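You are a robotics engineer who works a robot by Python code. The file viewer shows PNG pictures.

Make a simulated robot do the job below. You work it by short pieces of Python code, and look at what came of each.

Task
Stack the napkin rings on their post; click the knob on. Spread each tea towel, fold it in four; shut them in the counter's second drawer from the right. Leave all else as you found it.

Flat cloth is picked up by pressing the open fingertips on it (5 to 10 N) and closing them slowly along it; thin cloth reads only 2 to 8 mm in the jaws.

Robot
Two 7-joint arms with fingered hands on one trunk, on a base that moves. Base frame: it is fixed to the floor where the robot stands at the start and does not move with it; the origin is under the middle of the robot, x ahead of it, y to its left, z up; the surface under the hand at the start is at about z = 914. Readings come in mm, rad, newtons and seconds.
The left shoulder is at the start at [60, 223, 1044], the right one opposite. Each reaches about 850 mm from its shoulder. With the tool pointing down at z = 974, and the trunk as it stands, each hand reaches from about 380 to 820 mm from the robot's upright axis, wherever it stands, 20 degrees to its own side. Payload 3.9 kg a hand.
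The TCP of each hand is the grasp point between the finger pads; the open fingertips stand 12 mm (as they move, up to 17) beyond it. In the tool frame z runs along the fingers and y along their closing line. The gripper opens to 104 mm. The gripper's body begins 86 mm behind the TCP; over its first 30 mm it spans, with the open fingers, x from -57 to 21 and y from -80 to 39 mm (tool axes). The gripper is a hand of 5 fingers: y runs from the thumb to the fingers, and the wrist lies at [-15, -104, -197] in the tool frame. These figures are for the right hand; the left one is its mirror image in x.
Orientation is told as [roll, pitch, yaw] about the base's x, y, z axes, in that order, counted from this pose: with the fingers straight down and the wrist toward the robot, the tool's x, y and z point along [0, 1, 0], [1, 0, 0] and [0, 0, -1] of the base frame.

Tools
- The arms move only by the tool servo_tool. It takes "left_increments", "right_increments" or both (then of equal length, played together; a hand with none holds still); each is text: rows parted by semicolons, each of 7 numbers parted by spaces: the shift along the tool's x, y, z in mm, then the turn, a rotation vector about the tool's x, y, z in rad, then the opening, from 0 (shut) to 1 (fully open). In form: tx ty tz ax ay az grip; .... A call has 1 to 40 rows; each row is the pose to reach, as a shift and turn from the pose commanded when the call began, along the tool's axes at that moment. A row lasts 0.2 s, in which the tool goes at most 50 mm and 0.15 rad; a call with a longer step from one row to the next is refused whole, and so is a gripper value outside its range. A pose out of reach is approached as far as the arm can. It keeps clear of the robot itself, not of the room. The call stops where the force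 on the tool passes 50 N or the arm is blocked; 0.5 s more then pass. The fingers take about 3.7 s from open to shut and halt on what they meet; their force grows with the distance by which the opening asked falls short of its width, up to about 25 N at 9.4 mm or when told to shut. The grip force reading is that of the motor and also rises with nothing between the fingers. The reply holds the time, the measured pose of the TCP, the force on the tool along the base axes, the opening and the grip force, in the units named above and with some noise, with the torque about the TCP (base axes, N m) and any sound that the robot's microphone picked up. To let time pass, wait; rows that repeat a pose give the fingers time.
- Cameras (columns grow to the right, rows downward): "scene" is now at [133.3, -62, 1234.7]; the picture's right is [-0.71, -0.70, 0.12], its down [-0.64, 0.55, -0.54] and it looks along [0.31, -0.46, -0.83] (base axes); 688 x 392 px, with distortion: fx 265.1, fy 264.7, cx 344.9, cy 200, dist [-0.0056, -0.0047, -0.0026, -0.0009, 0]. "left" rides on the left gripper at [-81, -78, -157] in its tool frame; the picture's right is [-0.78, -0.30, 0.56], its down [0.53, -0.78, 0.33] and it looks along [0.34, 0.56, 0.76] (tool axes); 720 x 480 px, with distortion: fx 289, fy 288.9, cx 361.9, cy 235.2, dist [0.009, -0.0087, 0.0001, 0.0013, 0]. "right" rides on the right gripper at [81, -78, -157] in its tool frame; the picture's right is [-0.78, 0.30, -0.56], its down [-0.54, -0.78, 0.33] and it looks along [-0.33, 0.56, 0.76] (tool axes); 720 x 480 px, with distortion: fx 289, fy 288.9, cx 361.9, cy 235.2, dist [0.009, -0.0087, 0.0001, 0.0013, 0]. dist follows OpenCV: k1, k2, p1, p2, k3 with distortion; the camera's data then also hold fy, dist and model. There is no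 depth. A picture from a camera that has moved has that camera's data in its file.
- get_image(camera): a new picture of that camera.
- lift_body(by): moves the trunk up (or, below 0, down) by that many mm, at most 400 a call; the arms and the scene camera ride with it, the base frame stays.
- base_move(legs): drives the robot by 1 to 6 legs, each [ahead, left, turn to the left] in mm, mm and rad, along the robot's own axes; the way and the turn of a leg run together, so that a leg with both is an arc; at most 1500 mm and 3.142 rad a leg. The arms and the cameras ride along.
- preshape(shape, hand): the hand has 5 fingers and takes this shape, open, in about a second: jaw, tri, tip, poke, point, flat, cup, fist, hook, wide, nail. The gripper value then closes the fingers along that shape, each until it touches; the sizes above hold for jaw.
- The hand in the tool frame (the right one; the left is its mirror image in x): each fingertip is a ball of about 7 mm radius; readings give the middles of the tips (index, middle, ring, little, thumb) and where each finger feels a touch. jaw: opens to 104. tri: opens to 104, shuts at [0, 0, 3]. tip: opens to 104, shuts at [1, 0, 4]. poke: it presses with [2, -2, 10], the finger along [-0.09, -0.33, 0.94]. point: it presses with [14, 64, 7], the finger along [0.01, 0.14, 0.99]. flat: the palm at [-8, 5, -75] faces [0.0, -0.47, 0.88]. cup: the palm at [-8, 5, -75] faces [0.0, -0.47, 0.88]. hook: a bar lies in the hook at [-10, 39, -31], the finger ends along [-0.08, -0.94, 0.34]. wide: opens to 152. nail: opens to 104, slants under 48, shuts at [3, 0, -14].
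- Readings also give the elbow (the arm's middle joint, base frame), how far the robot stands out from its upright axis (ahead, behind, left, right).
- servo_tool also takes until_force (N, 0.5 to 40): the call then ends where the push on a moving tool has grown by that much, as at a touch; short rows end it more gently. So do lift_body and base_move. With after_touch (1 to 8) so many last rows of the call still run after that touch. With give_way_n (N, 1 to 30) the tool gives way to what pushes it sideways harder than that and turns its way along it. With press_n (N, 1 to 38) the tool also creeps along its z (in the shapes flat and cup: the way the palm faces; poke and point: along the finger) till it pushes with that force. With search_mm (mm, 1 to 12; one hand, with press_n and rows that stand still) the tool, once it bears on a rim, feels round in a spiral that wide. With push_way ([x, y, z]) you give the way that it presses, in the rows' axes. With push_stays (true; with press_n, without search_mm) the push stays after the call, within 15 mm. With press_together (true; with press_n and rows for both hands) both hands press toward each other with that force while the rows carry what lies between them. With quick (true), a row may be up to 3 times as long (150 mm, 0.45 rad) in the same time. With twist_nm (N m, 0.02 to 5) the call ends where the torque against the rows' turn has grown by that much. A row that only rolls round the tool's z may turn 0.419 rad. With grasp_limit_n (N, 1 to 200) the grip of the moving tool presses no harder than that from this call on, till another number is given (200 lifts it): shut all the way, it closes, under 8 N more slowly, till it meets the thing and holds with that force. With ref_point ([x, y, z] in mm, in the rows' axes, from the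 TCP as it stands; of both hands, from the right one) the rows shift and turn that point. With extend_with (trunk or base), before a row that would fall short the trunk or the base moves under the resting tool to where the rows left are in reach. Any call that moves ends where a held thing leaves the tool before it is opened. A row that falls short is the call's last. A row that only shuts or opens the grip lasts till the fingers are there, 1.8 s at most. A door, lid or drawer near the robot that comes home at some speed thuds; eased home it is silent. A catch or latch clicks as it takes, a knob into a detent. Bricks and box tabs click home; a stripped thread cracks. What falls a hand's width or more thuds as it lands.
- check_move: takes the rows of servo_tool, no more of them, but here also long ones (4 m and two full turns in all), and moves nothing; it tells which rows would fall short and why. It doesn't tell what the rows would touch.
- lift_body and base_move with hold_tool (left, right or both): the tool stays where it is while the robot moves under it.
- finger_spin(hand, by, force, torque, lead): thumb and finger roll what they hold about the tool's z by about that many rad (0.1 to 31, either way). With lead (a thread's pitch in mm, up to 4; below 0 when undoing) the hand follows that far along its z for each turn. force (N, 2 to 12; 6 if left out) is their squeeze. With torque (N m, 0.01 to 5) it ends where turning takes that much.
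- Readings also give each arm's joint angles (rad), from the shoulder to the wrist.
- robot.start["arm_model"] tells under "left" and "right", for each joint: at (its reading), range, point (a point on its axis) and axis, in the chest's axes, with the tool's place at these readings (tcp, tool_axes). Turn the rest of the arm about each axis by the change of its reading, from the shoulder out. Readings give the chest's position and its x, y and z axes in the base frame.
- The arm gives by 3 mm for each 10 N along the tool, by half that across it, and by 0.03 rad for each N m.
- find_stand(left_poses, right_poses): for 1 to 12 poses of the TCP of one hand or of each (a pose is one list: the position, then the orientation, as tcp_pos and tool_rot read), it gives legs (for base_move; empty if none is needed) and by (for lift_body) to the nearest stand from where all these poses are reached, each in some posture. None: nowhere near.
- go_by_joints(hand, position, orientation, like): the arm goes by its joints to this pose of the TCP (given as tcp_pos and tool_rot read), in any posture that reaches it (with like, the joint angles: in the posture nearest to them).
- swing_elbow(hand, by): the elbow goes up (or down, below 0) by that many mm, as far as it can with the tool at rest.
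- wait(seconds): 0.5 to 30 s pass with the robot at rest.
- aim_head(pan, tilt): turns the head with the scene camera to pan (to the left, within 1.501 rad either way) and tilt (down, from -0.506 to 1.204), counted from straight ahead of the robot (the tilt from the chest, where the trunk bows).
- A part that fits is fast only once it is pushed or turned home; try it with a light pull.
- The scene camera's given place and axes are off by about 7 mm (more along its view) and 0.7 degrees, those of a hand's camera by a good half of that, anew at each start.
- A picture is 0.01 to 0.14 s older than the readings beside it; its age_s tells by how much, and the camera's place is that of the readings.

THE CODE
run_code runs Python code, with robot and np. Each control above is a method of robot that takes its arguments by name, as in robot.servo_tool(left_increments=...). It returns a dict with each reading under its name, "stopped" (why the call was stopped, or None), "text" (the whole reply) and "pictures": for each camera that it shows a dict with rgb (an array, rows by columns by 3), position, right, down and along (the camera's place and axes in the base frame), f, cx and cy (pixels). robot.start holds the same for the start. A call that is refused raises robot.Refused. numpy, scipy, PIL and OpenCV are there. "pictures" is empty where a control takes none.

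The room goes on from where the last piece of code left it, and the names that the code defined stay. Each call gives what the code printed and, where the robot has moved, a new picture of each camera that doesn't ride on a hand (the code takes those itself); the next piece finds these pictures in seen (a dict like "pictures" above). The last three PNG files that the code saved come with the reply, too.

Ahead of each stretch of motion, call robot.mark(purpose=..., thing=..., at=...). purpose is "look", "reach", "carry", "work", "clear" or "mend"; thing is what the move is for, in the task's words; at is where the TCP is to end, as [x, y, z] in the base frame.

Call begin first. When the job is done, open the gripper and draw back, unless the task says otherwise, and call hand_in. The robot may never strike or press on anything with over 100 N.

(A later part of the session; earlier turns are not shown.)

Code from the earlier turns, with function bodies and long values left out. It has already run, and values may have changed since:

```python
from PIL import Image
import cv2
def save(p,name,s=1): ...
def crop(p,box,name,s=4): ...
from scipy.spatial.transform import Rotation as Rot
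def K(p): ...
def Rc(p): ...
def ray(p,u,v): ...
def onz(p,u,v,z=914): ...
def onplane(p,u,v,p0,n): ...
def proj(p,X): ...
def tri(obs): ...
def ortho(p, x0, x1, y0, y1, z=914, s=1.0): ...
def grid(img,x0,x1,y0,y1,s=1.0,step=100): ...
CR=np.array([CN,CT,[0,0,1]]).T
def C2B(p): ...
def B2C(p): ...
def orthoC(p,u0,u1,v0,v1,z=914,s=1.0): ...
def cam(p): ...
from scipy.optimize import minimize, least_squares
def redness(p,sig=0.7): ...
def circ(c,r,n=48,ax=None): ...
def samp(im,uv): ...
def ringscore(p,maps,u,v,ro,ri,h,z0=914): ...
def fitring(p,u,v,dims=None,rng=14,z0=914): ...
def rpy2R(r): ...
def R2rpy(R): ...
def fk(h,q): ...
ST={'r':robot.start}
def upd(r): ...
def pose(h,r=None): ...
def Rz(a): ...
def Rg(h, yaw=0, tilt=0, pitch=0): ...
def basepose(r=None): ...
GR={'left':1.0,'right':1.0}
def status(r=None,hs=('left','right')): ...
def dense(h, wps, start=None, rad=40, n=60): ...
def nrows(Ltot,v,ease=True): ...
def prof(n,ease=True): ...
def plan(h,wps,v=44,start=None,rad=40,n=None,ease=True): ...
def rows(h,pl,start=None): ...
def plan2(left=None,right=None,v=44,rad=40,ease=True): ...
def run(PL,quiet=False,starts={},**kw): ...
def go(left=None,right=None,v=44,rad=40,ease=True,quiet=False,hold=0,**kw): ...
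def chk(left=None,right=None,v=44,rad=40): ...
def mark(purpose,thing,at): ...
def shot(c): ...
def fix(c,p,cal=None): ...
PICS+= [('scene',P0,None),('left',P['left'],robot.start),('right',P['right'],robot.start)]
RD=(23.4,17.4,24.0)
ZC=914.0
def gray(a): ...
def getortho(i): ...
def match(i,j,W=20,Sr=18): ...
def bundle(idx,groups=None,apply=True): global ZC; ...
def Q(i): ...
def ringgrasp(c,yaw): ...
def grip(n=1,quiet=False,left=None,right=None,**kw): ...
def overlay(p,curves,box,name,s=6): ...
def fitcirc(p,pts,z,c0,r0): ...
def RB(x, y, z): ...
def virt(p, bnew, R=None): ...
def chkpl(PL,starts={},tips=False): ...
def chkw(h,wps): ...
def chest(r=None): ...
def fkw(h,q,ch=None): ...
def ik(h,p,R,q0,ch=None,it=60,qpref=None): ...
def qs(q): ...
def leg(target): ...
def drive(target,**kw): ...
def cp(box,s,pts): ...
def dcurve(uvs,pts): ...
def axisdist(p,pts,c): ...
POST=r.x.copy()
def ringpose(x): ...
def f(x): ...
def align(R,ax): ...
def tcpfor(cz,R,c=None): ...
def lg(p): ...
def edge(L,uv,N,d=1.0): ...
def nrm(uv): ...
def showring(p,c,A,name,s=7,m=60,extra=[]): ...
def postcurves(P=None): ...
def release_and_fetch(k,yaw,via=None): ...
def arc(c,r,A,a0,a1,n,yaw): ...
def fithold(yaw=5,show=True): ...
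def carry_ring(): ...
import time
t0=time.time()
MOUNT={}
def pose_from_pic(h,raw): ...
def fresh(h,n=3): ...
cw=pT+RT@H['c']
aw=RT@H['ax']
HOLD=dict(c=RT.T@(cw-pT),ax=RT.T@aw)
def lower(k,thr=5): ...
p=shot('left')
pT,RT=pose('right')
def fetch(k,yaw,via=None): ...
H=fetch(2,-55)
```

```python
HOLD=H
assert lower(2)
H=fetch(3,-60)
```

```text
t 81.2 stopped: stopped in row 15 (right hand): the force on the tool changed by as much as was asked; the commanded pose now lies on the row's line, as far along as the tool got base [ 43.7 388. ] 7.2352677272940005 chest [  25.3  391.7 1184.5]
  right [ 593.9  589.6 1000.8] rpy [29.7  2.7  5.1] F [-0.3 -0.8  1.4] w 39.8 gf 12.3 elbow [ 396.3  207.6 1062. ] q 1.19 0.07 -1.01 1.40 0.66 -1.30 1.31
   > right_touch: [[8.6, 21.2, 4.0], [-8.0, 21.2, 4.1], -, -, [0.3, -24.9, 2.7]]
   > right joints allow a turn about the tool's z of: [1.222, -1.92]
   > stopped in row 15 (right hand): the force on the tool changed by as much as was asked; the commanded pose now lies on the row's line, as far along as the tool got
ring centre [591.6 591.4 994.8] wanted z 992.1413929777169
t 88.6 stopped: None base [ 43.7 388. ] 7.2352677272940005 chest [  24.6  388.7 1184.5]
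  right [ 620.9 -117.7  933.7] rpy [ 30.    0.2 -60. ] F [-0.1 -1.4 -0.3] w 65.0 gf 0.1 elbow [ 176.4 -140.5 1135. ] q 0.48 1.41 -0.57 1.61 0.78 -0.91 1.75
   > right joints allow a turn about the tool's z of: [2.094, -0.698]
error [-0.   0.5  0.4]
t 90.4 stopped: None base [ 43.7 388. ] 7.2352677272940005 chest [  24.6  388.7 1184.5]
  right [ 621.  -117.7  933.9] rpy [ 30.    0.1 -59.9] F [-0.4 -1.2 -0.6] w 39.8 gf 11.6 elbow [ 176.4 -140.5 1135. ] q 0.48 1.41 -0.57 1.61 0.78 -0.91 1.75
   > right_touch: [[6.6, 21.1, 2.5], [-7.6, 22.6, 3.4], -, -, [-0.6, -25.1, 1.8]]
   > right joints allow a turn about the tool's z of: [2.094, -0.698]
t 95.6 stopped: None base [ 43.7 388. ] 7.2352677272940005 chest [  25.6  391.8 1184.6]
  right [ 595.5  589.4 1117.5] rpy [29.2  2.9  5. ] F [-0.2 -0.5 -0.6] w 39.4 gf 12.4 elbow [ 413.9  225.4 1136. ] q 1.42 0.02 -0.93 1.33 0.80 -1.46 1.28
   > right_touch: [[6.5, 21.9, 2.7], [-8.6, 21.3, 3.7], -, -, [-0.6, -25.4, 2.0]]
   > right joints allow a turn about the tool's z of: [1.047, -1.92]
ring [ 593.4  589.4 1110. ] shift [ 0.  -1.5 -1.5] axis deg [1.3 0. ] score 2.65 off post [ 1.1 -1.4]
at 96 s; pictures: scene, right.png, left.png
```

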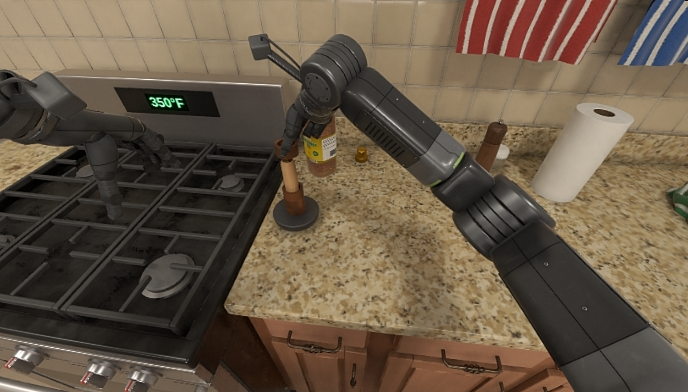

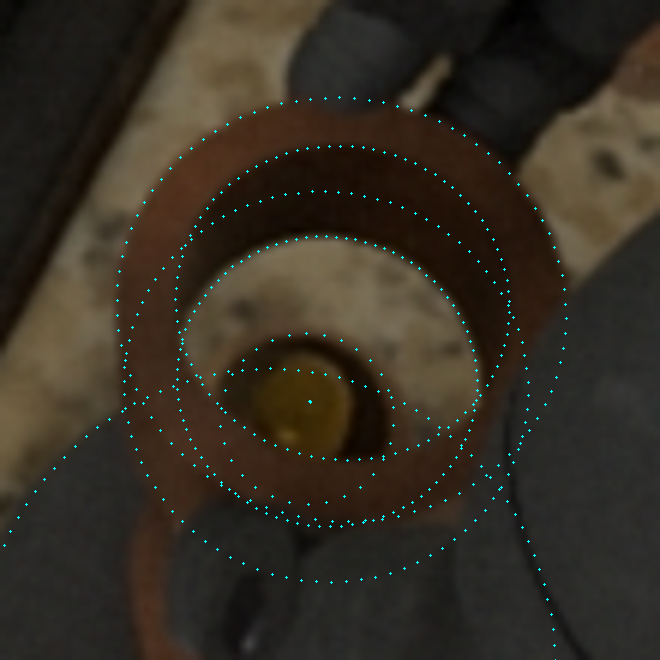

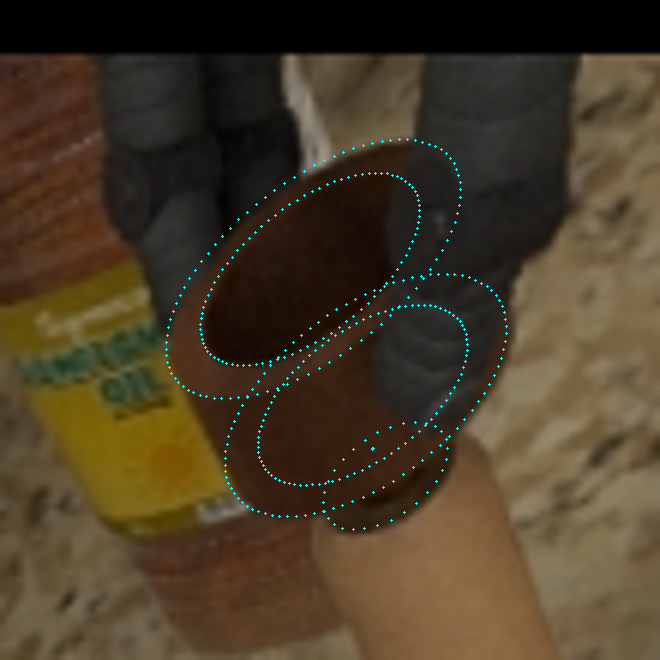

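```python
HOLD=H; POST[1]+=.4
assert lower(3)
H=fetch(4,-40)
```

```text
t 100.3 stopped: stopped in row 11 (right hand): the force on the tool changed by as much as was asked; the commanded pose now lies on the row's line, as far along as the tool got base [ 43.7 388. ] 7.2352677272940005 chest [  25.4  391.7 1184. ]
  right [ 594.4  590.9 1026. ] rpy [29.2  1.6  5. ] F [-0.5 -0.5  1.6] w 39.8 gf 12.2 elbow [ 402.   209.4 1079. ] q 1.25 0.07 -1.02 1.41 0.68 -1.33 1.32
   > right_touch: [[6.6, 21.4, 3.3], [-8.4, 21.1, 3.6], -, -, [-1.0, -25.9, 2.8]]
   > right joints allow a turn about the tool's z of: [1.222, -1.92]
   > stopped in row 11 (right hand): the force on the tool changed by as much as was asked; the commanded pose now lies on the row's line, as far along as the tool got
ring centre [ 592.3  591.2 1018.4] wanted z 1016.1413929777169
t 106.4 stopped: None base [ 43.7 388. ] 7.2352677272940005 chest [  25.1  389.6 1184.7]
  right [666.  136.7 933.7] rpy [ 30.    0.  -39.9] F [-0.  -1.4 -0.4] w 64.4 gf 0.1 elbow [ 274.9  -61.1 1043. ] q 0.78 0.94 -0.71 1.76 0.55 -1.22 1.62
   > right joints allow a turn about the tool's z of: [2.094, -0.873]
error [-0.5  0.1  0.4]
t 108.2 stopped: None base [ 43.7 388. ] 7.2352677272940005 chest [  25.1  389.6 1184.7]
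  right [666.1 136.4 933.8] rpy [ 30.    0.  -39.9] F [-0.1 -1.3 -0.3] w 39.4 gf 12.2 elbow [ 274.9  -61.1 1043. ] q 0.78 0.94 -0.71 1.76 0.55 -1.22 1.62
   > right_touch: [[8.0, 22.2, 3.8], [-8.0, 20.9, 4.6], -, -, [1.5, -23.7, 2.8]]
   > right joints allow a turn about the tool's z of: [2.094, -0.873]
t 112.4 stopped: None base [ 43.7 388. ] 7.2352677272940005 chest [  25.7  391.8 1184. ]
  right [ 594.7  591.4 1120.2] rpy [29.1  1.4  4.9] F [-0.2 -0.7 -0.6] w 39.2 gf 11.8 elbow [ 413.9  225.4 1137. ] q 1.42 0.02 -0.94 1.35 0.78 -1.46 1.29
   > right_touch: [[7.5, 21.0, 4.3], [-6.6, 20.9, 4.5], -, -, [0.4, -24.8, 3.3]]
   > right joints allow a turn about the tool's z of: [1.222, -1.92]
ring [ 592.5  593.3 1112.9] shift [-0.3  1.8  0.4] axis deg [-1.4  0. ] score 2.62 off post [0.2 2.1]
at 112 s; pictures: scene, right.png, left.png
```

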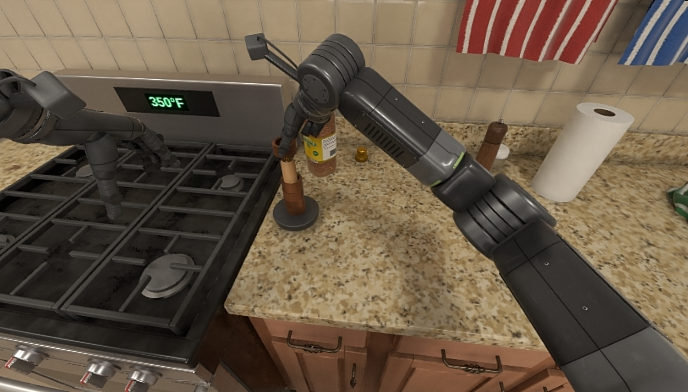

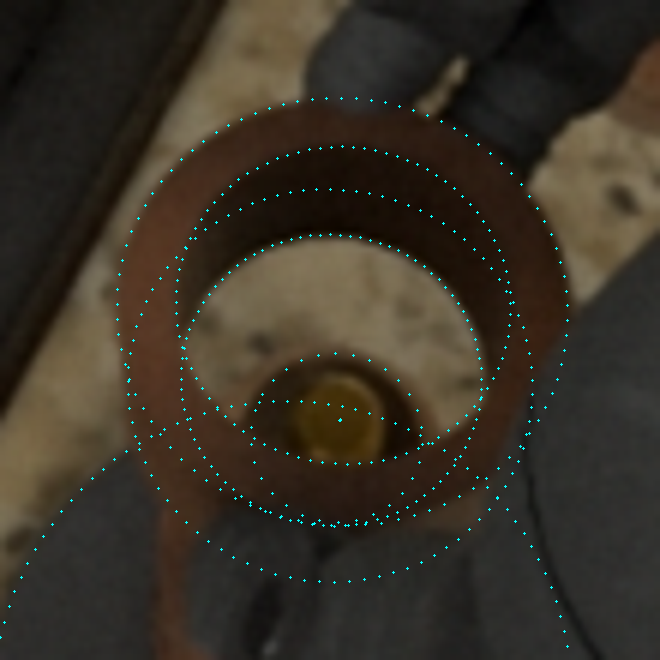

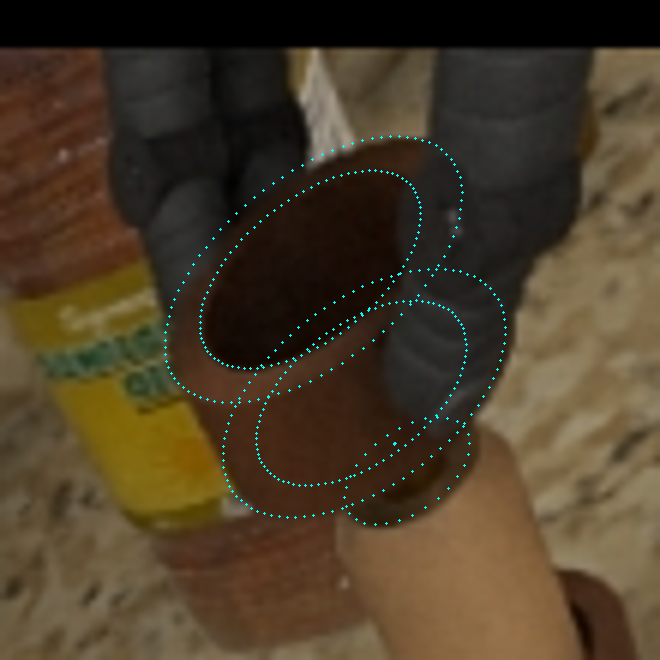

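```python
HOLD=H
assert lower(4)
H=fetch(5,-45,via=[((720,270,1020),Rg('right',-40,30),.66)])
```

```text
t 116.3 stopped: stopped in row 9 (right hand): the force on the tool changed by as much as was asked; the commanded pose now lies on the row's line, as far along as the tool got base [ 43.7 388. ] 7.2352677272940005 chest [  25.5  391.8 1183.3]
  right [ 595.6  589.2 1049.7] rpy [29.1  2.5  4.9] F [-0.6 -0.6  1.6] w 39.2 gf 12.5 elbow [ 407.2  213.  1095. ] q 1.30 0.06 -1.00 1.39 0.73 -1.37 1.31
   > right_touch: [[7.5, 21.5, 3.5], [-6.5, 21.0, 5.1], -, -, [1.5, -24.5, 3.0]]
   > right joints allow a turn about the tool's z of: [1.222, -1.92]
   > stopped in row 9 (right hand): the force on the tool changed by as much as was asked; the commanded pose now lies on the row's line, as far along as the tool got
ring centre [ 593.1  591.2 1042.6] wanted z 1040.1413929777168
t 121.6 stopped: None base [ 43.7 388. ] 7.2352677272940005 chest [  26.   390.4 1184.2]
  right [780.6 230.8 932.2] rpy [ 29.8   0.1 -44.9] F [-0.  -1.3 -0.5] w 64.4 gf 0.1 elbow [ 372.6   66.  1050. ] q 1.09 0.50 -0.88 1.20 0.39 -1.21 1.63
   > right joints allow a turn about the tool's z of: [1.047, -1.047]
error [-1.4 -0.9 -1.1]
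t 123.5 stopped: None base [ 43.7 388. ] 7.2352677272940005 chest [  25.8  390.4 1184.2]
  right [780.6 230.5 932.9] rpy [ 29.9   0.  -44.9] F [-0.2 -1.6 -0.2] w 39.6 gf 8.7 elbow [ 372.6   66.  1050. ] q 1.09 0.50 -0.88 1.20 0.39 -1.21 1.63
   > right_touch: [[7.1, 22.2, 2.6], [-7.2, 21.0, 3.7], -, -, [1.8, -25.5, 4.3]]
   > right joints allow a turn about the tool's z of: [1.047, -1.047]
t 126.9 stopped: None base [ 43.8 387.9] 7.2352677272940005 chest [  26.   391.3 1183.5]
  right [ 597.   589.8 1120.4] rpy [29.4  3.   4.7] F [-0.3 -0.6 -0.3] w 39.6 gf 7.7 elbow [ 413.6  226.4 1139. ] q 1.43 0.02 -0.93 1.32 0.81 -1.46 1.28
   > right_touch: [[7.7, 21.4, 2.8], [-7.2, 19.7, 3.7], -, -, [0.8, -26.2, 3.4]]
   > right joints allow a turn about the tool's z of: [1.047, -1.92]
ring [ 594.1  593.2 1114. ] shift [-0.3  1.6  0.8] axis deg [0.1 0. ] score 2.61 off post [1.8 1.9]
at 127 s; pictures: scene, right.png, left.png
```

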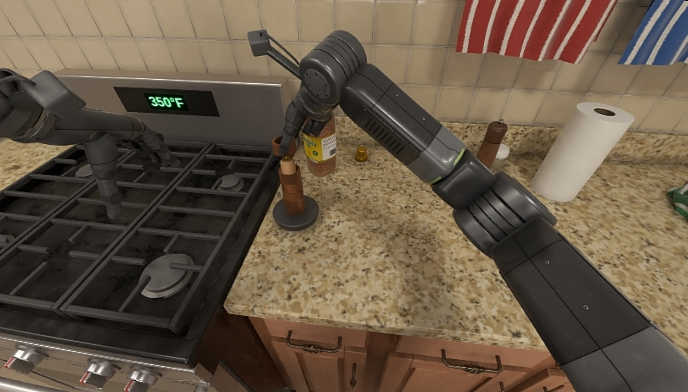

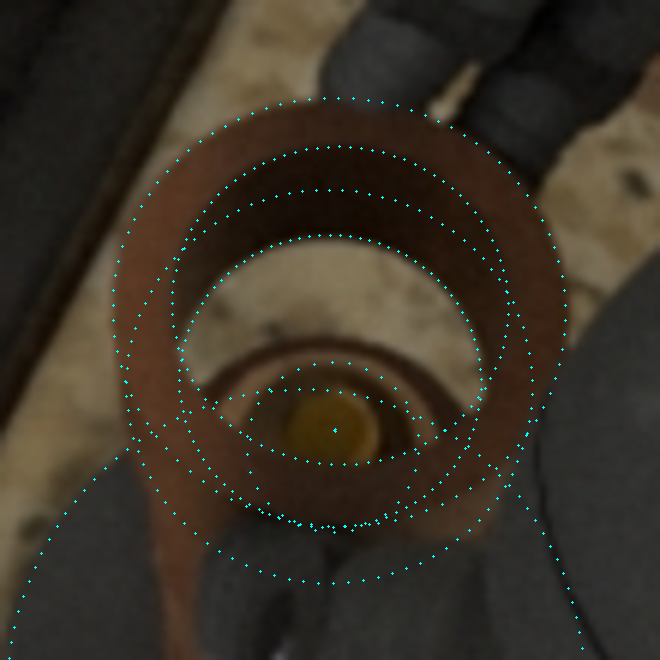

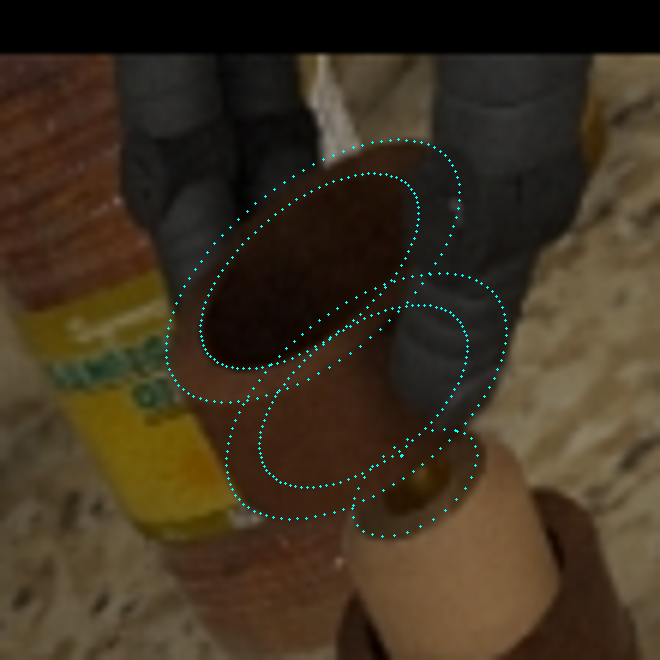

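```python
HOLD=H
assert lower(5)
KN=np.array([868,448.])
def zoom(p,X,m,s):
    uv=proj(p,X)[0].astype(int); b=(uv[0]-m,uv[1]-m,uv[0]+m,uv[1]+m)
    return np.array(Image.fromarray(p['rgb']).crop(b).resize((2*m*s,2*m*s),Image.BICUBIC)),b
ims=[];KB={}
for i in(7,15,14,13):
    im,b=zoom(Q(i),[*KN,935],25,10); ims.append(im); KB[i]=b
print(KB)
Image.fromarray(np.vstack([np.hstack(ims[:2]),np.hstack(ims[2:])])).save('k.png')
```

```text
t 129.4 stopped: None base [ 43.7 388. ] 7.2352677272940005 chest [  25.   391.6 1183.6]
  right [ 594.6  588.5 1072.3] rpy [29.5  2.6  4.8] F [-0.5 -0.6  3.8] w 40.2 gf 11.6 elbow [ 409.5  215.8 1105. ] q 1.33 0.05 -0.97 1.38 0.75 -1.40 1.30
   > right_touch: [[7.2, 20.5, 3.1], [-7.8, 20.1, 4.0], -, -, [2.4, -25.7, 3.0]]
   > right joints allow a turn about the tool's z of: [1.222, -1.92]
ring centre [ 591.8  592.1 1066. ] wanted z 1064.1413929777168
{7: (np.int64(218), np.int64(146), np.int64(268), np.int64(196)), 15: (np.int64(58), np.int64(126), np.int64(108), np.int64(176)), 14: (np.int64(444), np.int64(-17), np.int64(494), np.int64(33)), 13: (np.int64(335), np.int64(128), np.int64(385), np.int64(178))}
at 129 s; pictures: scene, k.png
```

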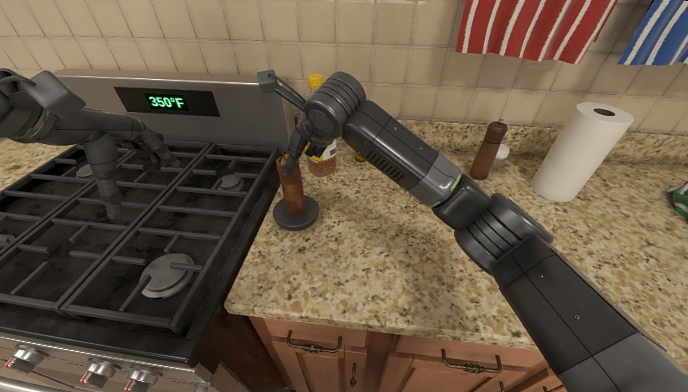

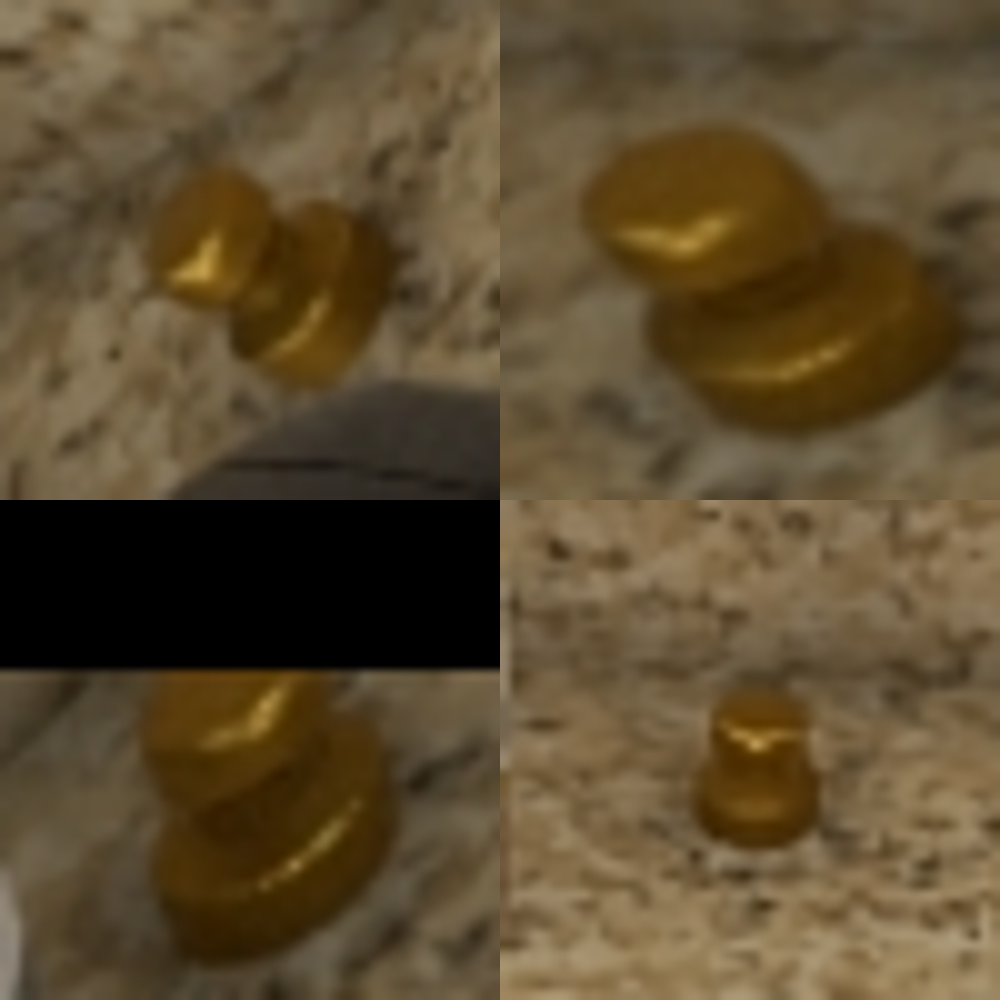

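```python
def sil(p,b,cyls,S_=4):
    m=np.zeros(((b[3]-b[1])*S_,(b[2]-b[0])*S_),np.uint8)
    for cs in cyls:
        uv=(proj(p,np.vstack(cs))-b[:2]+.5)*S_-.5
        cv2.fillConvexPoly(m,cv2.convexHull((uv*16).astype(np.int32)),255,cv2.LINE_AA,4)
    return cv2.resize(m,None,fx=1/S_,fy=1/S_,interpolation=cv2.INTER_AREA)/255.
def knobcyl(c,k,A=np.eye(3)):
    r1,h1,r2,h2,r3,h3=k; C=lambda z,r:circ(c+A[:,2]*z,r,24,A)
    return [[C(0,r1),C(h1-1.5,r1),C(h1,r1-1.5)],[C(h1,r2),C(h2,r2)],[C(h2,r3-3),C(h2+3,r3),C(h3-3,r3),C(h3,r3-3)]]
def brass(p,b):
    a=p['rgb'][max(b[1],0):b[3],b[0]:b[2]].astype(float); t=a[...,2]/(a[...,0]+1)
    return np.clip((.45-t)/.25,0,1)
data=[(Q(i),np.array([b[0],max(0,b[1]),b[2],b[3]])) for i,b in KB.items()]
data=[(p,b,brass(p,b)) for p,b in data]
def f(x): return np.concatenate([(sil(p,b,knobcyl(np.r_[x[:2],ZC],x[2:]))-m).ravel() for p,b,m in data])
r=least_squares(f,[868,448,20,13,9,27,15,42],diff_step=None,jac=lambda x:np.stack([(f(x+.4*e)-f(x-.4*e))/.8 for e in np.eye(8)],1)); print(r.x); KN=r.x[:2].copy(); KS=r.x[2:].copy()
overlay(Q(15),[np.vstack(c) for c in knobcyl(np.r_[KN,ZC],KS)],np.array(KB[15]),'k.png',14)
print('bottle cap',tri([(Q(13),629/2,158/2),(Q(12),118/2,303/2),(Q(7),120/2,328/2)]),'foot',onz(Q(13),645/2,352/2,ZC))
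print('mill top',tri([(Q(13),1000/2,243/2),(Q(12),538/2,345/2),(Q(15),565/2,163/2)]),'roll top',tri([(Q(13),1204/2,224/2),(Q(12),674/2,313/2),(Q(15),874/2,115/2)]),'salt',tri([(Q(12),588/2,386/2),(Q(15),650/2,240/2)]))
p0,R0_=pose('right')
for bn in[(55,400,30),(55,430,35),(60,430,42)]:
  for tilt in(0,15):
    W=[virt((600,500,1090),bn,Rg('right',5,25)),virt((800,430,1030),bn,Rg('right',-5,tilt)),virt((*KN,955),bn,Rg('right',-5,tilt)),virt((592,591,1150),bn,Rg('right',20,tilt))]
    print(bn,tilt,chkw('right',W)[:230])
```

```text
[868.2 449.6  19.9  13.8  11.1  23.6  14.7  38.7]
bottle cap (array([ 789. ,  561.8, 1185.1]), [1.3, 2.8, 1.7]) foot [761.4 554.2 913.8]
mill top (array([ 823.9,   88.4, 1087.8]), [0.4, 0.9, 0.9]) roll top (array([ 785.4, -106.6, 1142.5]), [0.2, 0.0, 0.2]) salt (array([918.7,  27.6, 961.2]), [0.8, 0.8])
(55, 400, 30) 0 every row is in reach
(55, 400, 30) 15 every row is in reach
(55, 430, 35) 0 every row is in reach
(55, 430, 35) 15 every row is in reach
(60, 430, 42) 0 every row is in reach
(60, 430, 42) 15 every row is in reach
at 129 s; pictures: scene, k.png
```

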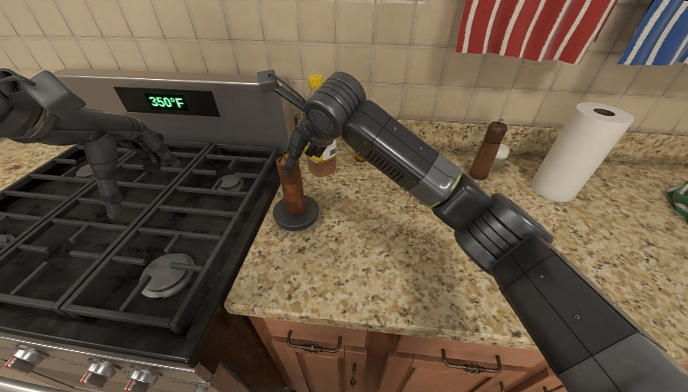

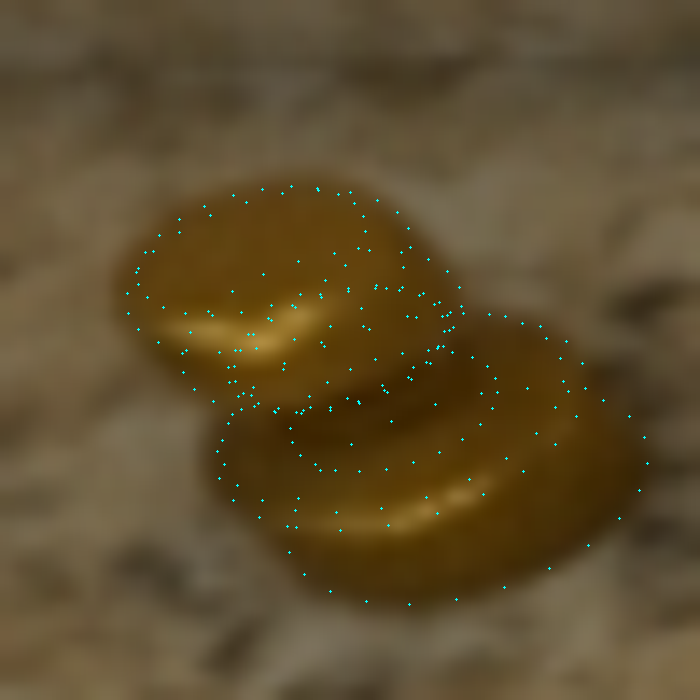

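```python
p,R=pose('right'); xh=Rz(5)@[0,-1,0]
mark('clear','napkin ring',(660,440,1070))
grip(right=.63,quiet=True)
RK=Rg('right',15,15)
go(right=[(p+xh*65+[0,0,8],R,.63),((660,440,1070),Rg('right',5,20),.5)])
mark('reach','knob',(*KN,ZC+36.5))
drive((52,425,35),hold_tool='both')
gk=np.r_[KN,ZC+36.5]-Rz(15)@[0,.3,0]
W=[(gk+[-40,-10,60],RK,.5),(gk+[0,0,42],RK,.48)]
t=chkpl(plan2(right=W+[(gk,RK)])); print(t)
if 'every row' in t:
    go(right=W); fresh('right')
    p=shot('right'); save(p,'r.png',1.5)
    im,b=zoom(p,[*KN,935],50,8); overlay(p,[np.vstack(c) for c in knobcyl(np.r_[KN,ZC],KS)],np.array(b),'k.png',8)
```

```text
t 133.8 stopped: None base [ 43.7 388. ] 7.2352677272940005 chest [  26.2  391.2 1182.6]
  right [ 660.7  439.7 1067.4] rpy [19.7  0.2  5. ] F [-0.2 -0.5 -0.1] w 51.2 gf 0.1 elbow [ 410.3  125.3 1113. ] q 1.35 0.33 -0.93 1.41 0.85 -1.43 1.01
   > right joints allow a turn about the tool's z of: [1.396, -1.745]
t 138.5 stopped: None base [ 51.  431.9] 34.508058775521185 chest [  38.1  417.3 1184.3]
  left [ 409.1  738.1 1149.4] rpy [ 0.   0.  -3.2] F [-0.3 -0.1 -0.2] w 103.6 gf 0.1 elbow [ 103.6  910.4 1176. ] q 1.54 0.51 -0.94 1.82 1.29 -1.63 0.54
  right [ 661.1  429.3 1066.9] rpy [20.1  0.3  4.1] F [-0.1 -0.8 -0.1] w 51.6 gf 0.0 elbow [ 466.5   83.6 1119. ] q 1.02 1.16 -0.63 1.97 1.02 -1.48 1.25
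every row is in reach
t 141.1 stopped: None base [ 51.  431.9] 34.508058775521185 chest [  38.8  417.9 1184.4]
  right [867.6 451.1 992.5] rpy [14.8  0.  15.2] F [ 0.3 -0.6  0. ] w 50.4 gf 0.1 elbow [ 515.9  229.7 1117. ] q 1.28 0.71 -0.72 0.81 0.99 -1.14 0.33
   > right joints allow a turn about the tool's z of: [0.873, -0.524]
at 141 s; pictures: scene, r.png, k.png
```

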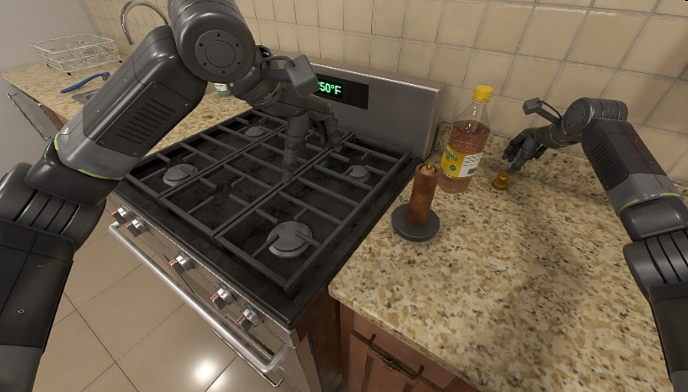

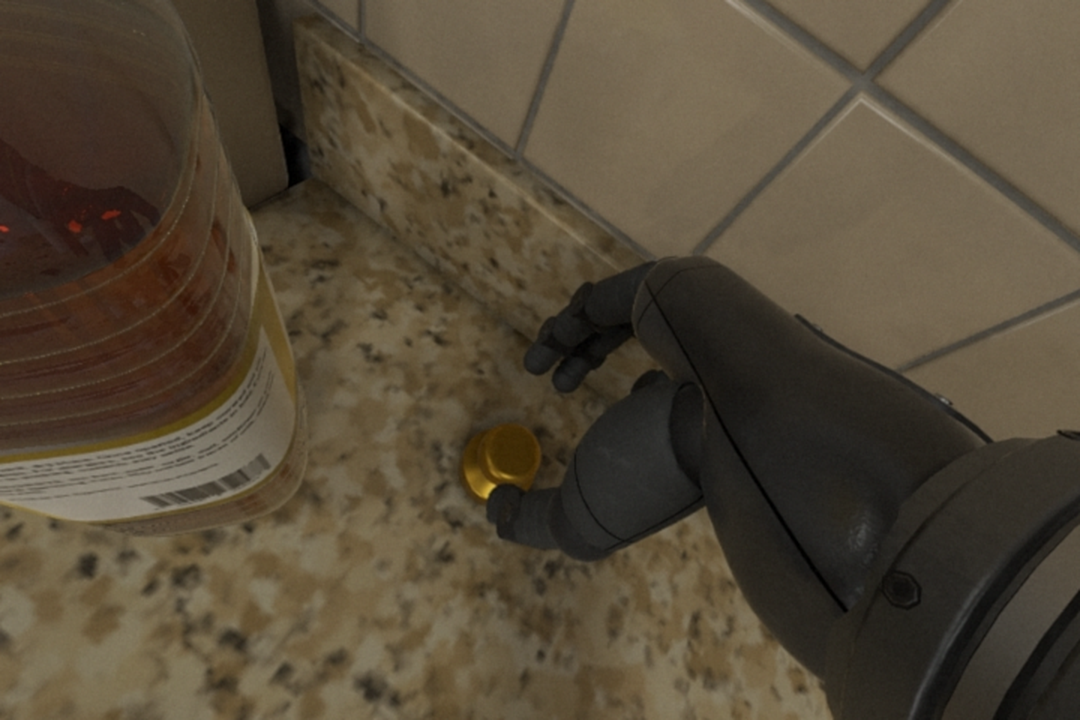

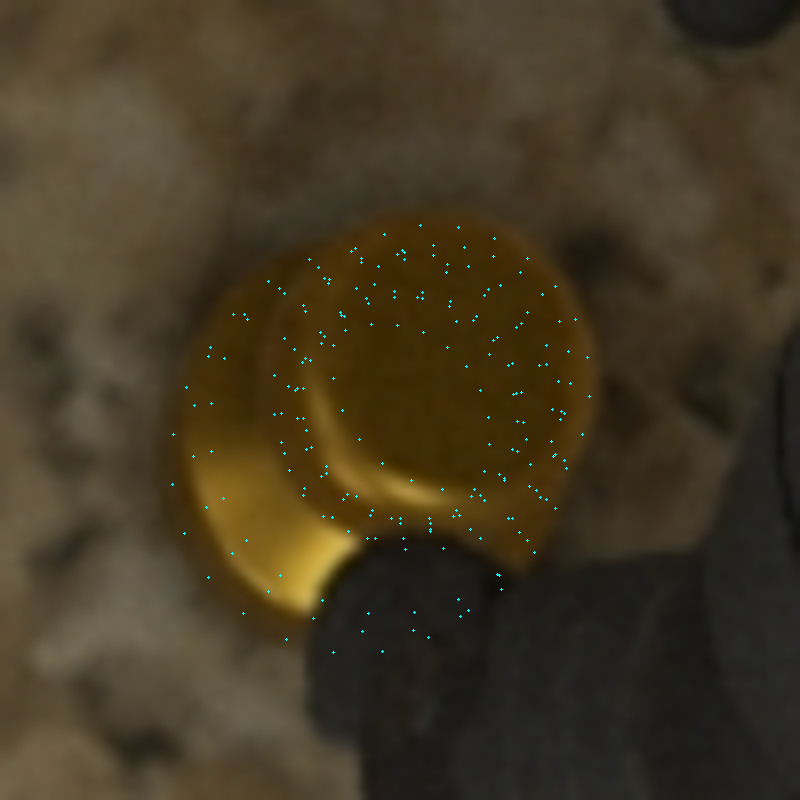

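```python
def brass2(p,b):
    a=p['rgb'][max(b[1],0):b[3],b[0]:b[2]].astype(float); t=a[...,2]/(a[...,0]+1)
    hand=((a[...,0]-a[...,2])<.25*a[...,0]+2)&(a.sum(-1)<200)
    w=1-cv2.dilate(hand.astype(np.uint8),np.ones((4,4)))
    return np.clip((.5-t)/.25,0,1),w
pk=p; bk=np.array(b); mk,wk=brass2(pk,bk)
def f(x): return np.concatenate([(sil(p_,b_,knobcyl(np.r_[x[:2],ZC],x[2:]))-m).ravel()*.5 for p_,b_,m in data]+[((sil(pk,bk,knobcyl(np.r_[x[:2],ZC],x[2:]))-mk)*wk).ravel()])
r=least_squares(f,np.r_[KN,KS],jac=lambda x:np.stack([(f(x+.4*e)-f(x-.4*e))/.8 for e in np.eye(8)],1)); print(r.x); KN=r.x[:2].copy(); KS=r.x[2:].copy()
gk=np.r_[KN,ZC+36.3]-Rz(15)@[0,.3,0]
go(right=[(gk,RK,.42)],v=14)
r=grip(right=0,grasp_limit_n=200)
fresh('right'); pT,RT=pose('right'); KH=dict(c=RT.T@(np.r_[KN,ZC]-pT),ax=RT.T@[0,0,1]); print(KH)
p=shot('right'); im,b=zoom(p,[*KN,935],50,8); overlay(p,[np.vstack(c) for c in knobcyl(np.r_[KN,ZC],KS)],np.array(b),'k.png',8)
```

```text
[869.4 449.8  21.3  12.   11.7  25.4  15.9  37.7]
t 142.4 stopped: None base [ 51.  431.9] 34.508058775521185 chest [  38.9  417.9 1184.4]
  right [869.7 449.7 950. ] rpy [14.9 -0.  15.2] F [-0.1 -0.3 -0.1] w 43.2 gf 0.1 elbow [ 511.2  231.4 1099. ] q 1.22 0.69 -0.71 0.77 1.00 -1.06 0.30
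   > right joints allow a turn about the tool's z of: [0.873, -0.524]
t 144.0 stopped: None base [ 51.  431.9] 34.508058775521185 chest [  38.9  418.1 1184.4]
  right [869.5 450.  950.1] rpy [14.8  0.  15.2] F [ 0.1 -0.4  0. ] w 21.6 gf 21.1 elbow [ 511.2  231.4 1099. ] q 1.22 0.69 -0.71 0.78 1.00 -1.06 0.30
   > right_touch: [[8.0, 13.3, 3.8], [-5.5, 13.7, 3.7], -, -, [0.3, -16.6, 3.7]]
   > right joints allow a turn about the tool's z of: [0.873, -0.524]
{'c': array([-9.5, -0.2, 35.2]), 'ax': array([ 0.3, -0. , -1. ])}
at 144 s; pictures: scene, k.png
```

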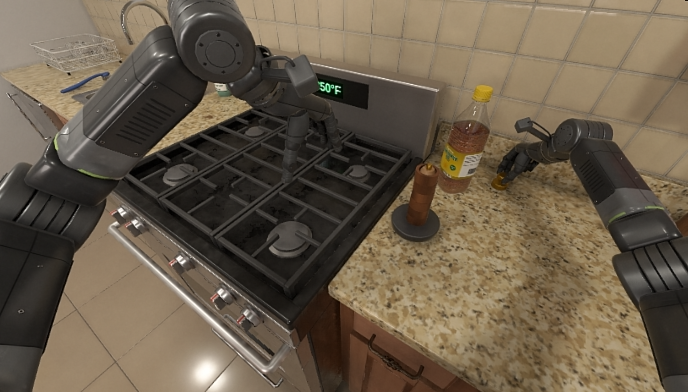

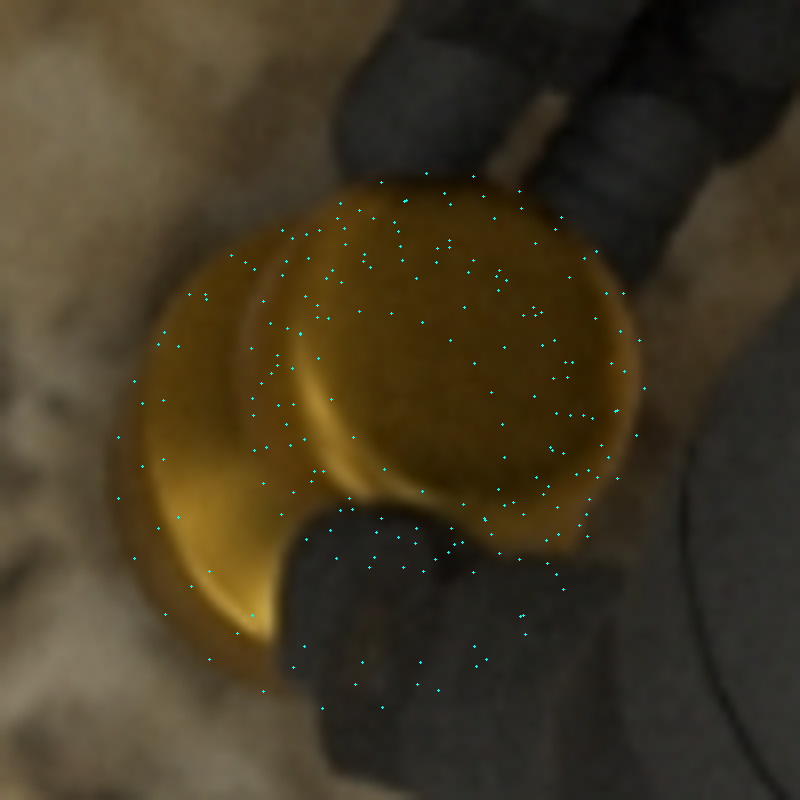

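```python
RK2=align(Rg('right',22,15),KH['ax'])
def ktcp(z,R,c=None): return np.r_[POST[:2] if c is None else c,z]-R@KH['c']
T=ktcp(1103,RK2)
mark('carry','knob',T)
W=[(pT+[-8,-4,45],RT),((655,450,1125),RT),(T+[3,-10,14],RK2),(T,RK2)]
t=chkpl(plan2(right=W,rad=50)); assert 'every row' in t,t
go(right=W,rad=50,v=38); pT,RT=fresh('right')
def kshow(c,A):
    ims=[]
    for nm,m,s_ in(('right',55,6),('left',55,6),('scene',33,10)):
        p=shot(nm); im,b=zoom(p,c+[0,0,10],m,s_); b=np.array(b)
        overlay(p,[circ(c,KS[0],60,A),circ(c+A[:,2]*KS[1],KS[0]-1,60,A),circ(c+A[:,2]*(KS[5]-2),KS[4]-1,50,A)]+postcurves(),b,nm+'.png',s_)
c=pT+RT@KH['c']; print(c); kshow(c,np.eye(3))
```

```text
t 148.0 stopped: None base [ 51.  431.9] 34.508058775521185 chest [  38.2  418.4 1185. ]
  right [ 592.3  591.3 1140.1] rpy [15.  -0.1 21.4] F [ 0.3 -0.2 -0.7] w 19.8 gf 25.2 elbow [ 520.5  253.  1141. ] q 1.39 0.65 -0.79 1.80 0.97 -1.77 1.14
   > right_touch: [[8.9, 13.3, 3.9], [-6.6, 14.0, 3.8], -, -, [0.8, -16.0, 3.2]]
   > right joints allow a turn about the tool's z of: [2.269, -2.443]
[ 592.1  591.2 1103.6]
at 148 s; pictures: scene, right.png, left.png, scene.png
```

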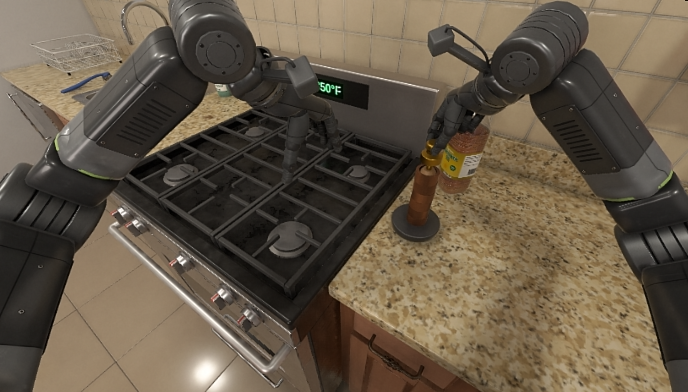

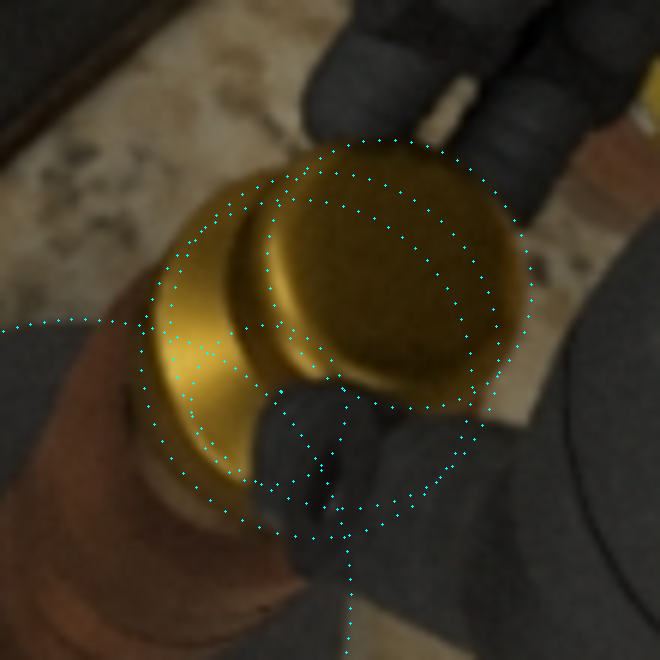

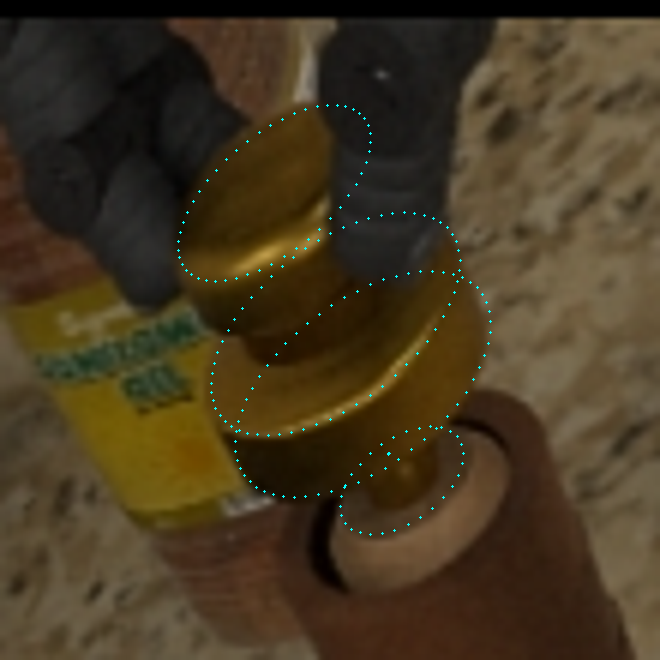

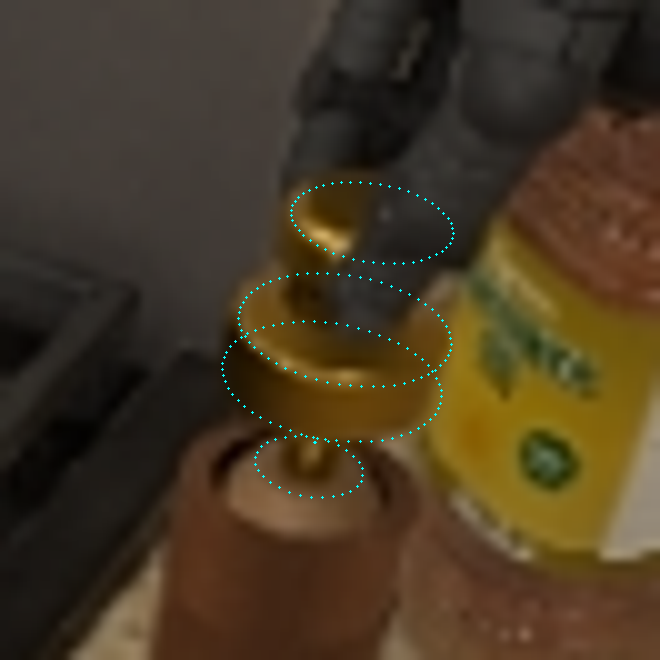

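```python
mark('work','knob',ktcp(1082.5,RT))
r=go(right=[(ktcp(1097,RT),RT),(ktcp(1076,RT),RT)],v=2.5,rad=2,ease=False,until_force=25)
print([l for l in r['text'].split('\n') if 'sound' in l or 'heard' in l or 'click' in l])
pT,RT=pose('right'); c=pT+RT@KH['c']; print(c); kshow(c,np.eye(3))
```

```text
t 150.8 stopped: None base [ 51.  431.9] 34.508058775521185 chest [  36.5  417.6 1185.4]
  right [ 592.8  591.3 1119.9] rpy [15.3 -0.7 21.4] F [ 0.5 -1.5 12.2] w 19.8 gf 25.1 elbow [ 518.2  242.9 1130. ] q 1.34 0.68 -0.81 1.83 0.95 -1.71 1.15
   > right_touch: [[6.1, 13.6, 4.2], [-7.2, 13.6, 4.3], -, -, [2.3, -16.1, 3.1]]
   > right joints allow a turn about the tool's z of: [2.443, -2.618]
[]
[ 592.9  591.5 1083.4]
at 151 s; pictures: scene, right.png, left.png, scene.png
```

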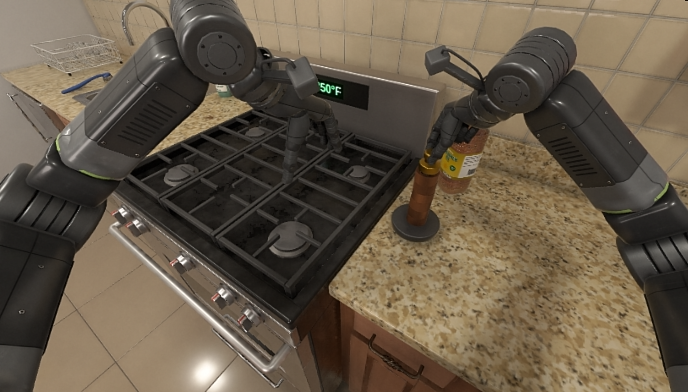

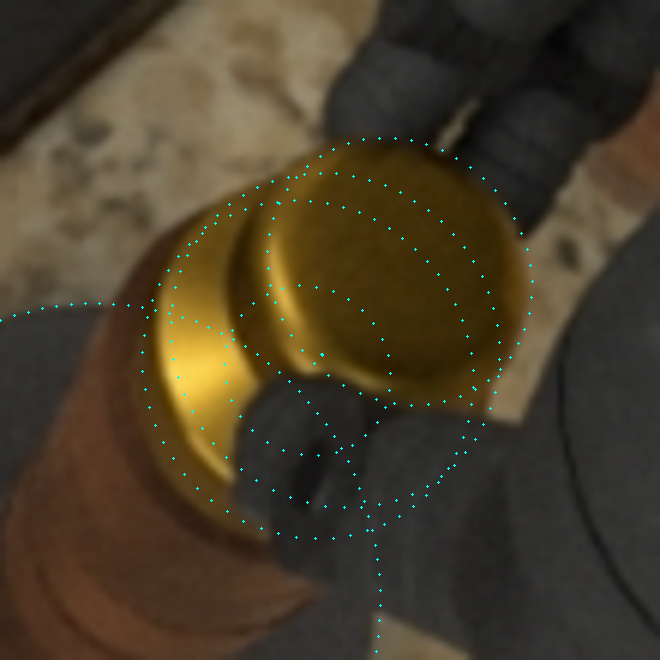

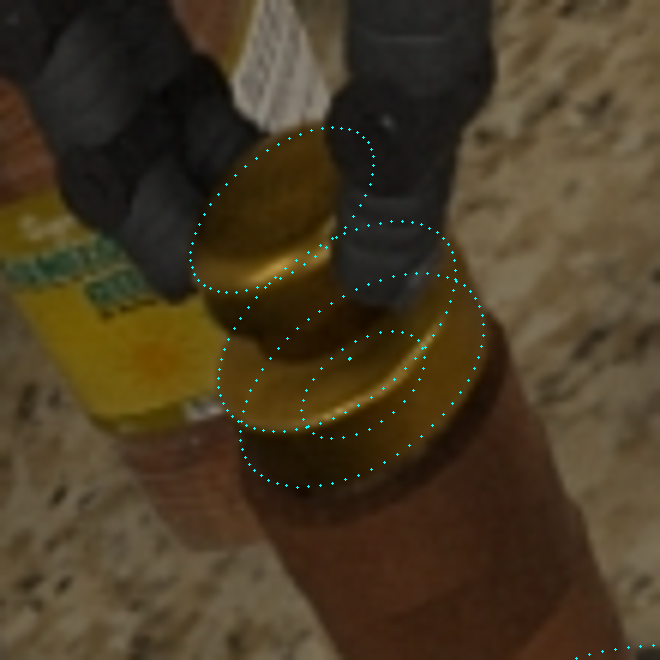

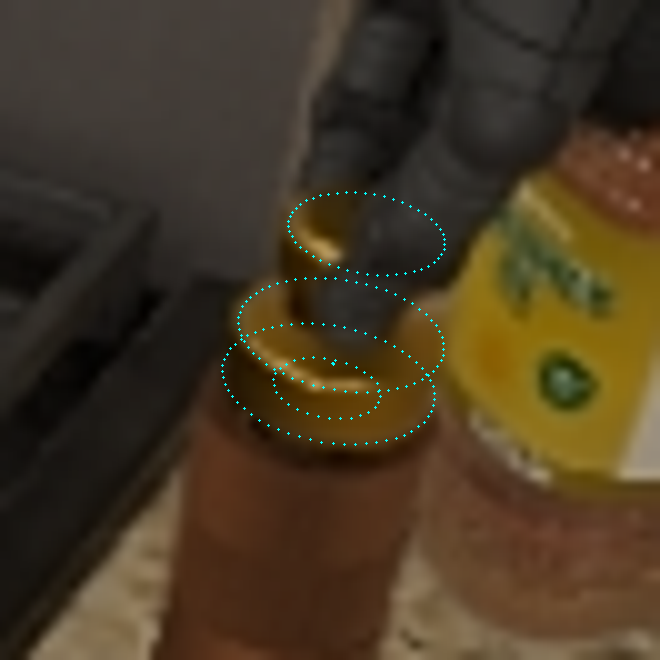

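```python
def rel(h,ds,g=None,**kw):
    # ds: list of shifts in the counter frame from the commanded pose
    p,R=pose(h); g=GR[h] if g is None else g
    return run({h:[(p+np.array(d,float),R,g) for d in ds]},**kw)
r=rel('right',[(0,0,-1.5*i) for i in range(1,9)],until_force=23)
print(r['text'])
pT,RT=pose('right'); c=pT+RT@KH['c']; print(c); kshow(c,np.eye(3))
```

```text
t 152.7 stopped: None base [ 51.  431.9] 34.508058775521185 chest [  34.9  416.9 1185.4]
  right [ 593.   590.5 1117.4] rpy [15.8 -1.1 21.7] F [ 0.5 -2.5 27. ] w 20.2 gf 24.7 elbow [ 518.1  239.8 1127. ] q 1.33 0.68 -0.81 1.83 0.94 -1.69 1.15
   > right_touch: [[7.6, 13.8, 4.2], [-7.3, 12.2, 3.6], -, -, [2.6, -17.5, 2.6]]
   > right joints allow a turn about the tool's z of: [2.443, -2.618]
   > heard: snap
time: 152.7
left_tcp_pos: [600.0, 591.3, 1150.2]
left_tool_rot: [0.0, -0.002, -0.346]
left_wrist_force: [-0.1, -0.3, -0.3]
left_wrist_torque: [0.03, -0.05, 0.03]
left_gripper_width: 103.6
left_gripper_force: 0.0
left_shape: jaw
left_fingertips: [[-6.1, 57.7, 2.6], [10.9, 59.3, 3.4], [28.6, 60.1, 0.2], [42.9, 57.0, -19.3], [-0.5, -59.8, 2.1]]
left_joint angles: [1.536, 0.508, -0.941, 1.822, 1.286, -1.625, 0.541]
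left_elbow: [359.0, 843.0, 1177.0]
right_tcp_pos: [736.8, 396.8, 1117.4]
right_tool_rot: [0.276, -0.019, 0.089]
right_wrist_force: [-0.2, -2.6, 27.0]
right_wrist_torque: [0.16, 0.07, 0.07]
right_gripper_width: 20.2
right_gripper_force: 24.7
right_shape: tri
right_fingertips: [[10.5, 16.4, 5.0], [-8.5, 15.5, 1.8], [-24.8, -4.1, -66.1], [-36.9, -5.2, -71.1], [3.9, -21.0, 3.4]]
right_touch: [[7.6, 13.8, 4.2], [-7.3, 12.2, 3.6], -, -, [2.6, -17.5, 2.6]]
right_joint angles: [1.33, 0.682, -0.806, 1.834, 0.942, -1.691, 1.147]
right_elbow: [565.0, 82.0, 1127.0]
right joints allow a turn about the tool's z of: [2.443, -2.618]
trunk travel left (down, up): [-299.0, 93.0]
robot x, y, heading: [172.1, 399.4, 0.313]
stands out: [590.0, 370.0, 440.0, 500.0]
chest position: [152.4, 389.6, 1185.4]
chest axes: [[0.9515, 0.3061, -0.0306], [-0.3063, 0.9519, -0.0001], [0.0291, 0.0095, 0.9995]]
head pan, tilt: [0.0, 0.698]
heard: snap
[ 593.3  591.1 1080.9]
at 153 s; pictures: scene, right.png, left.png, scene.png
```

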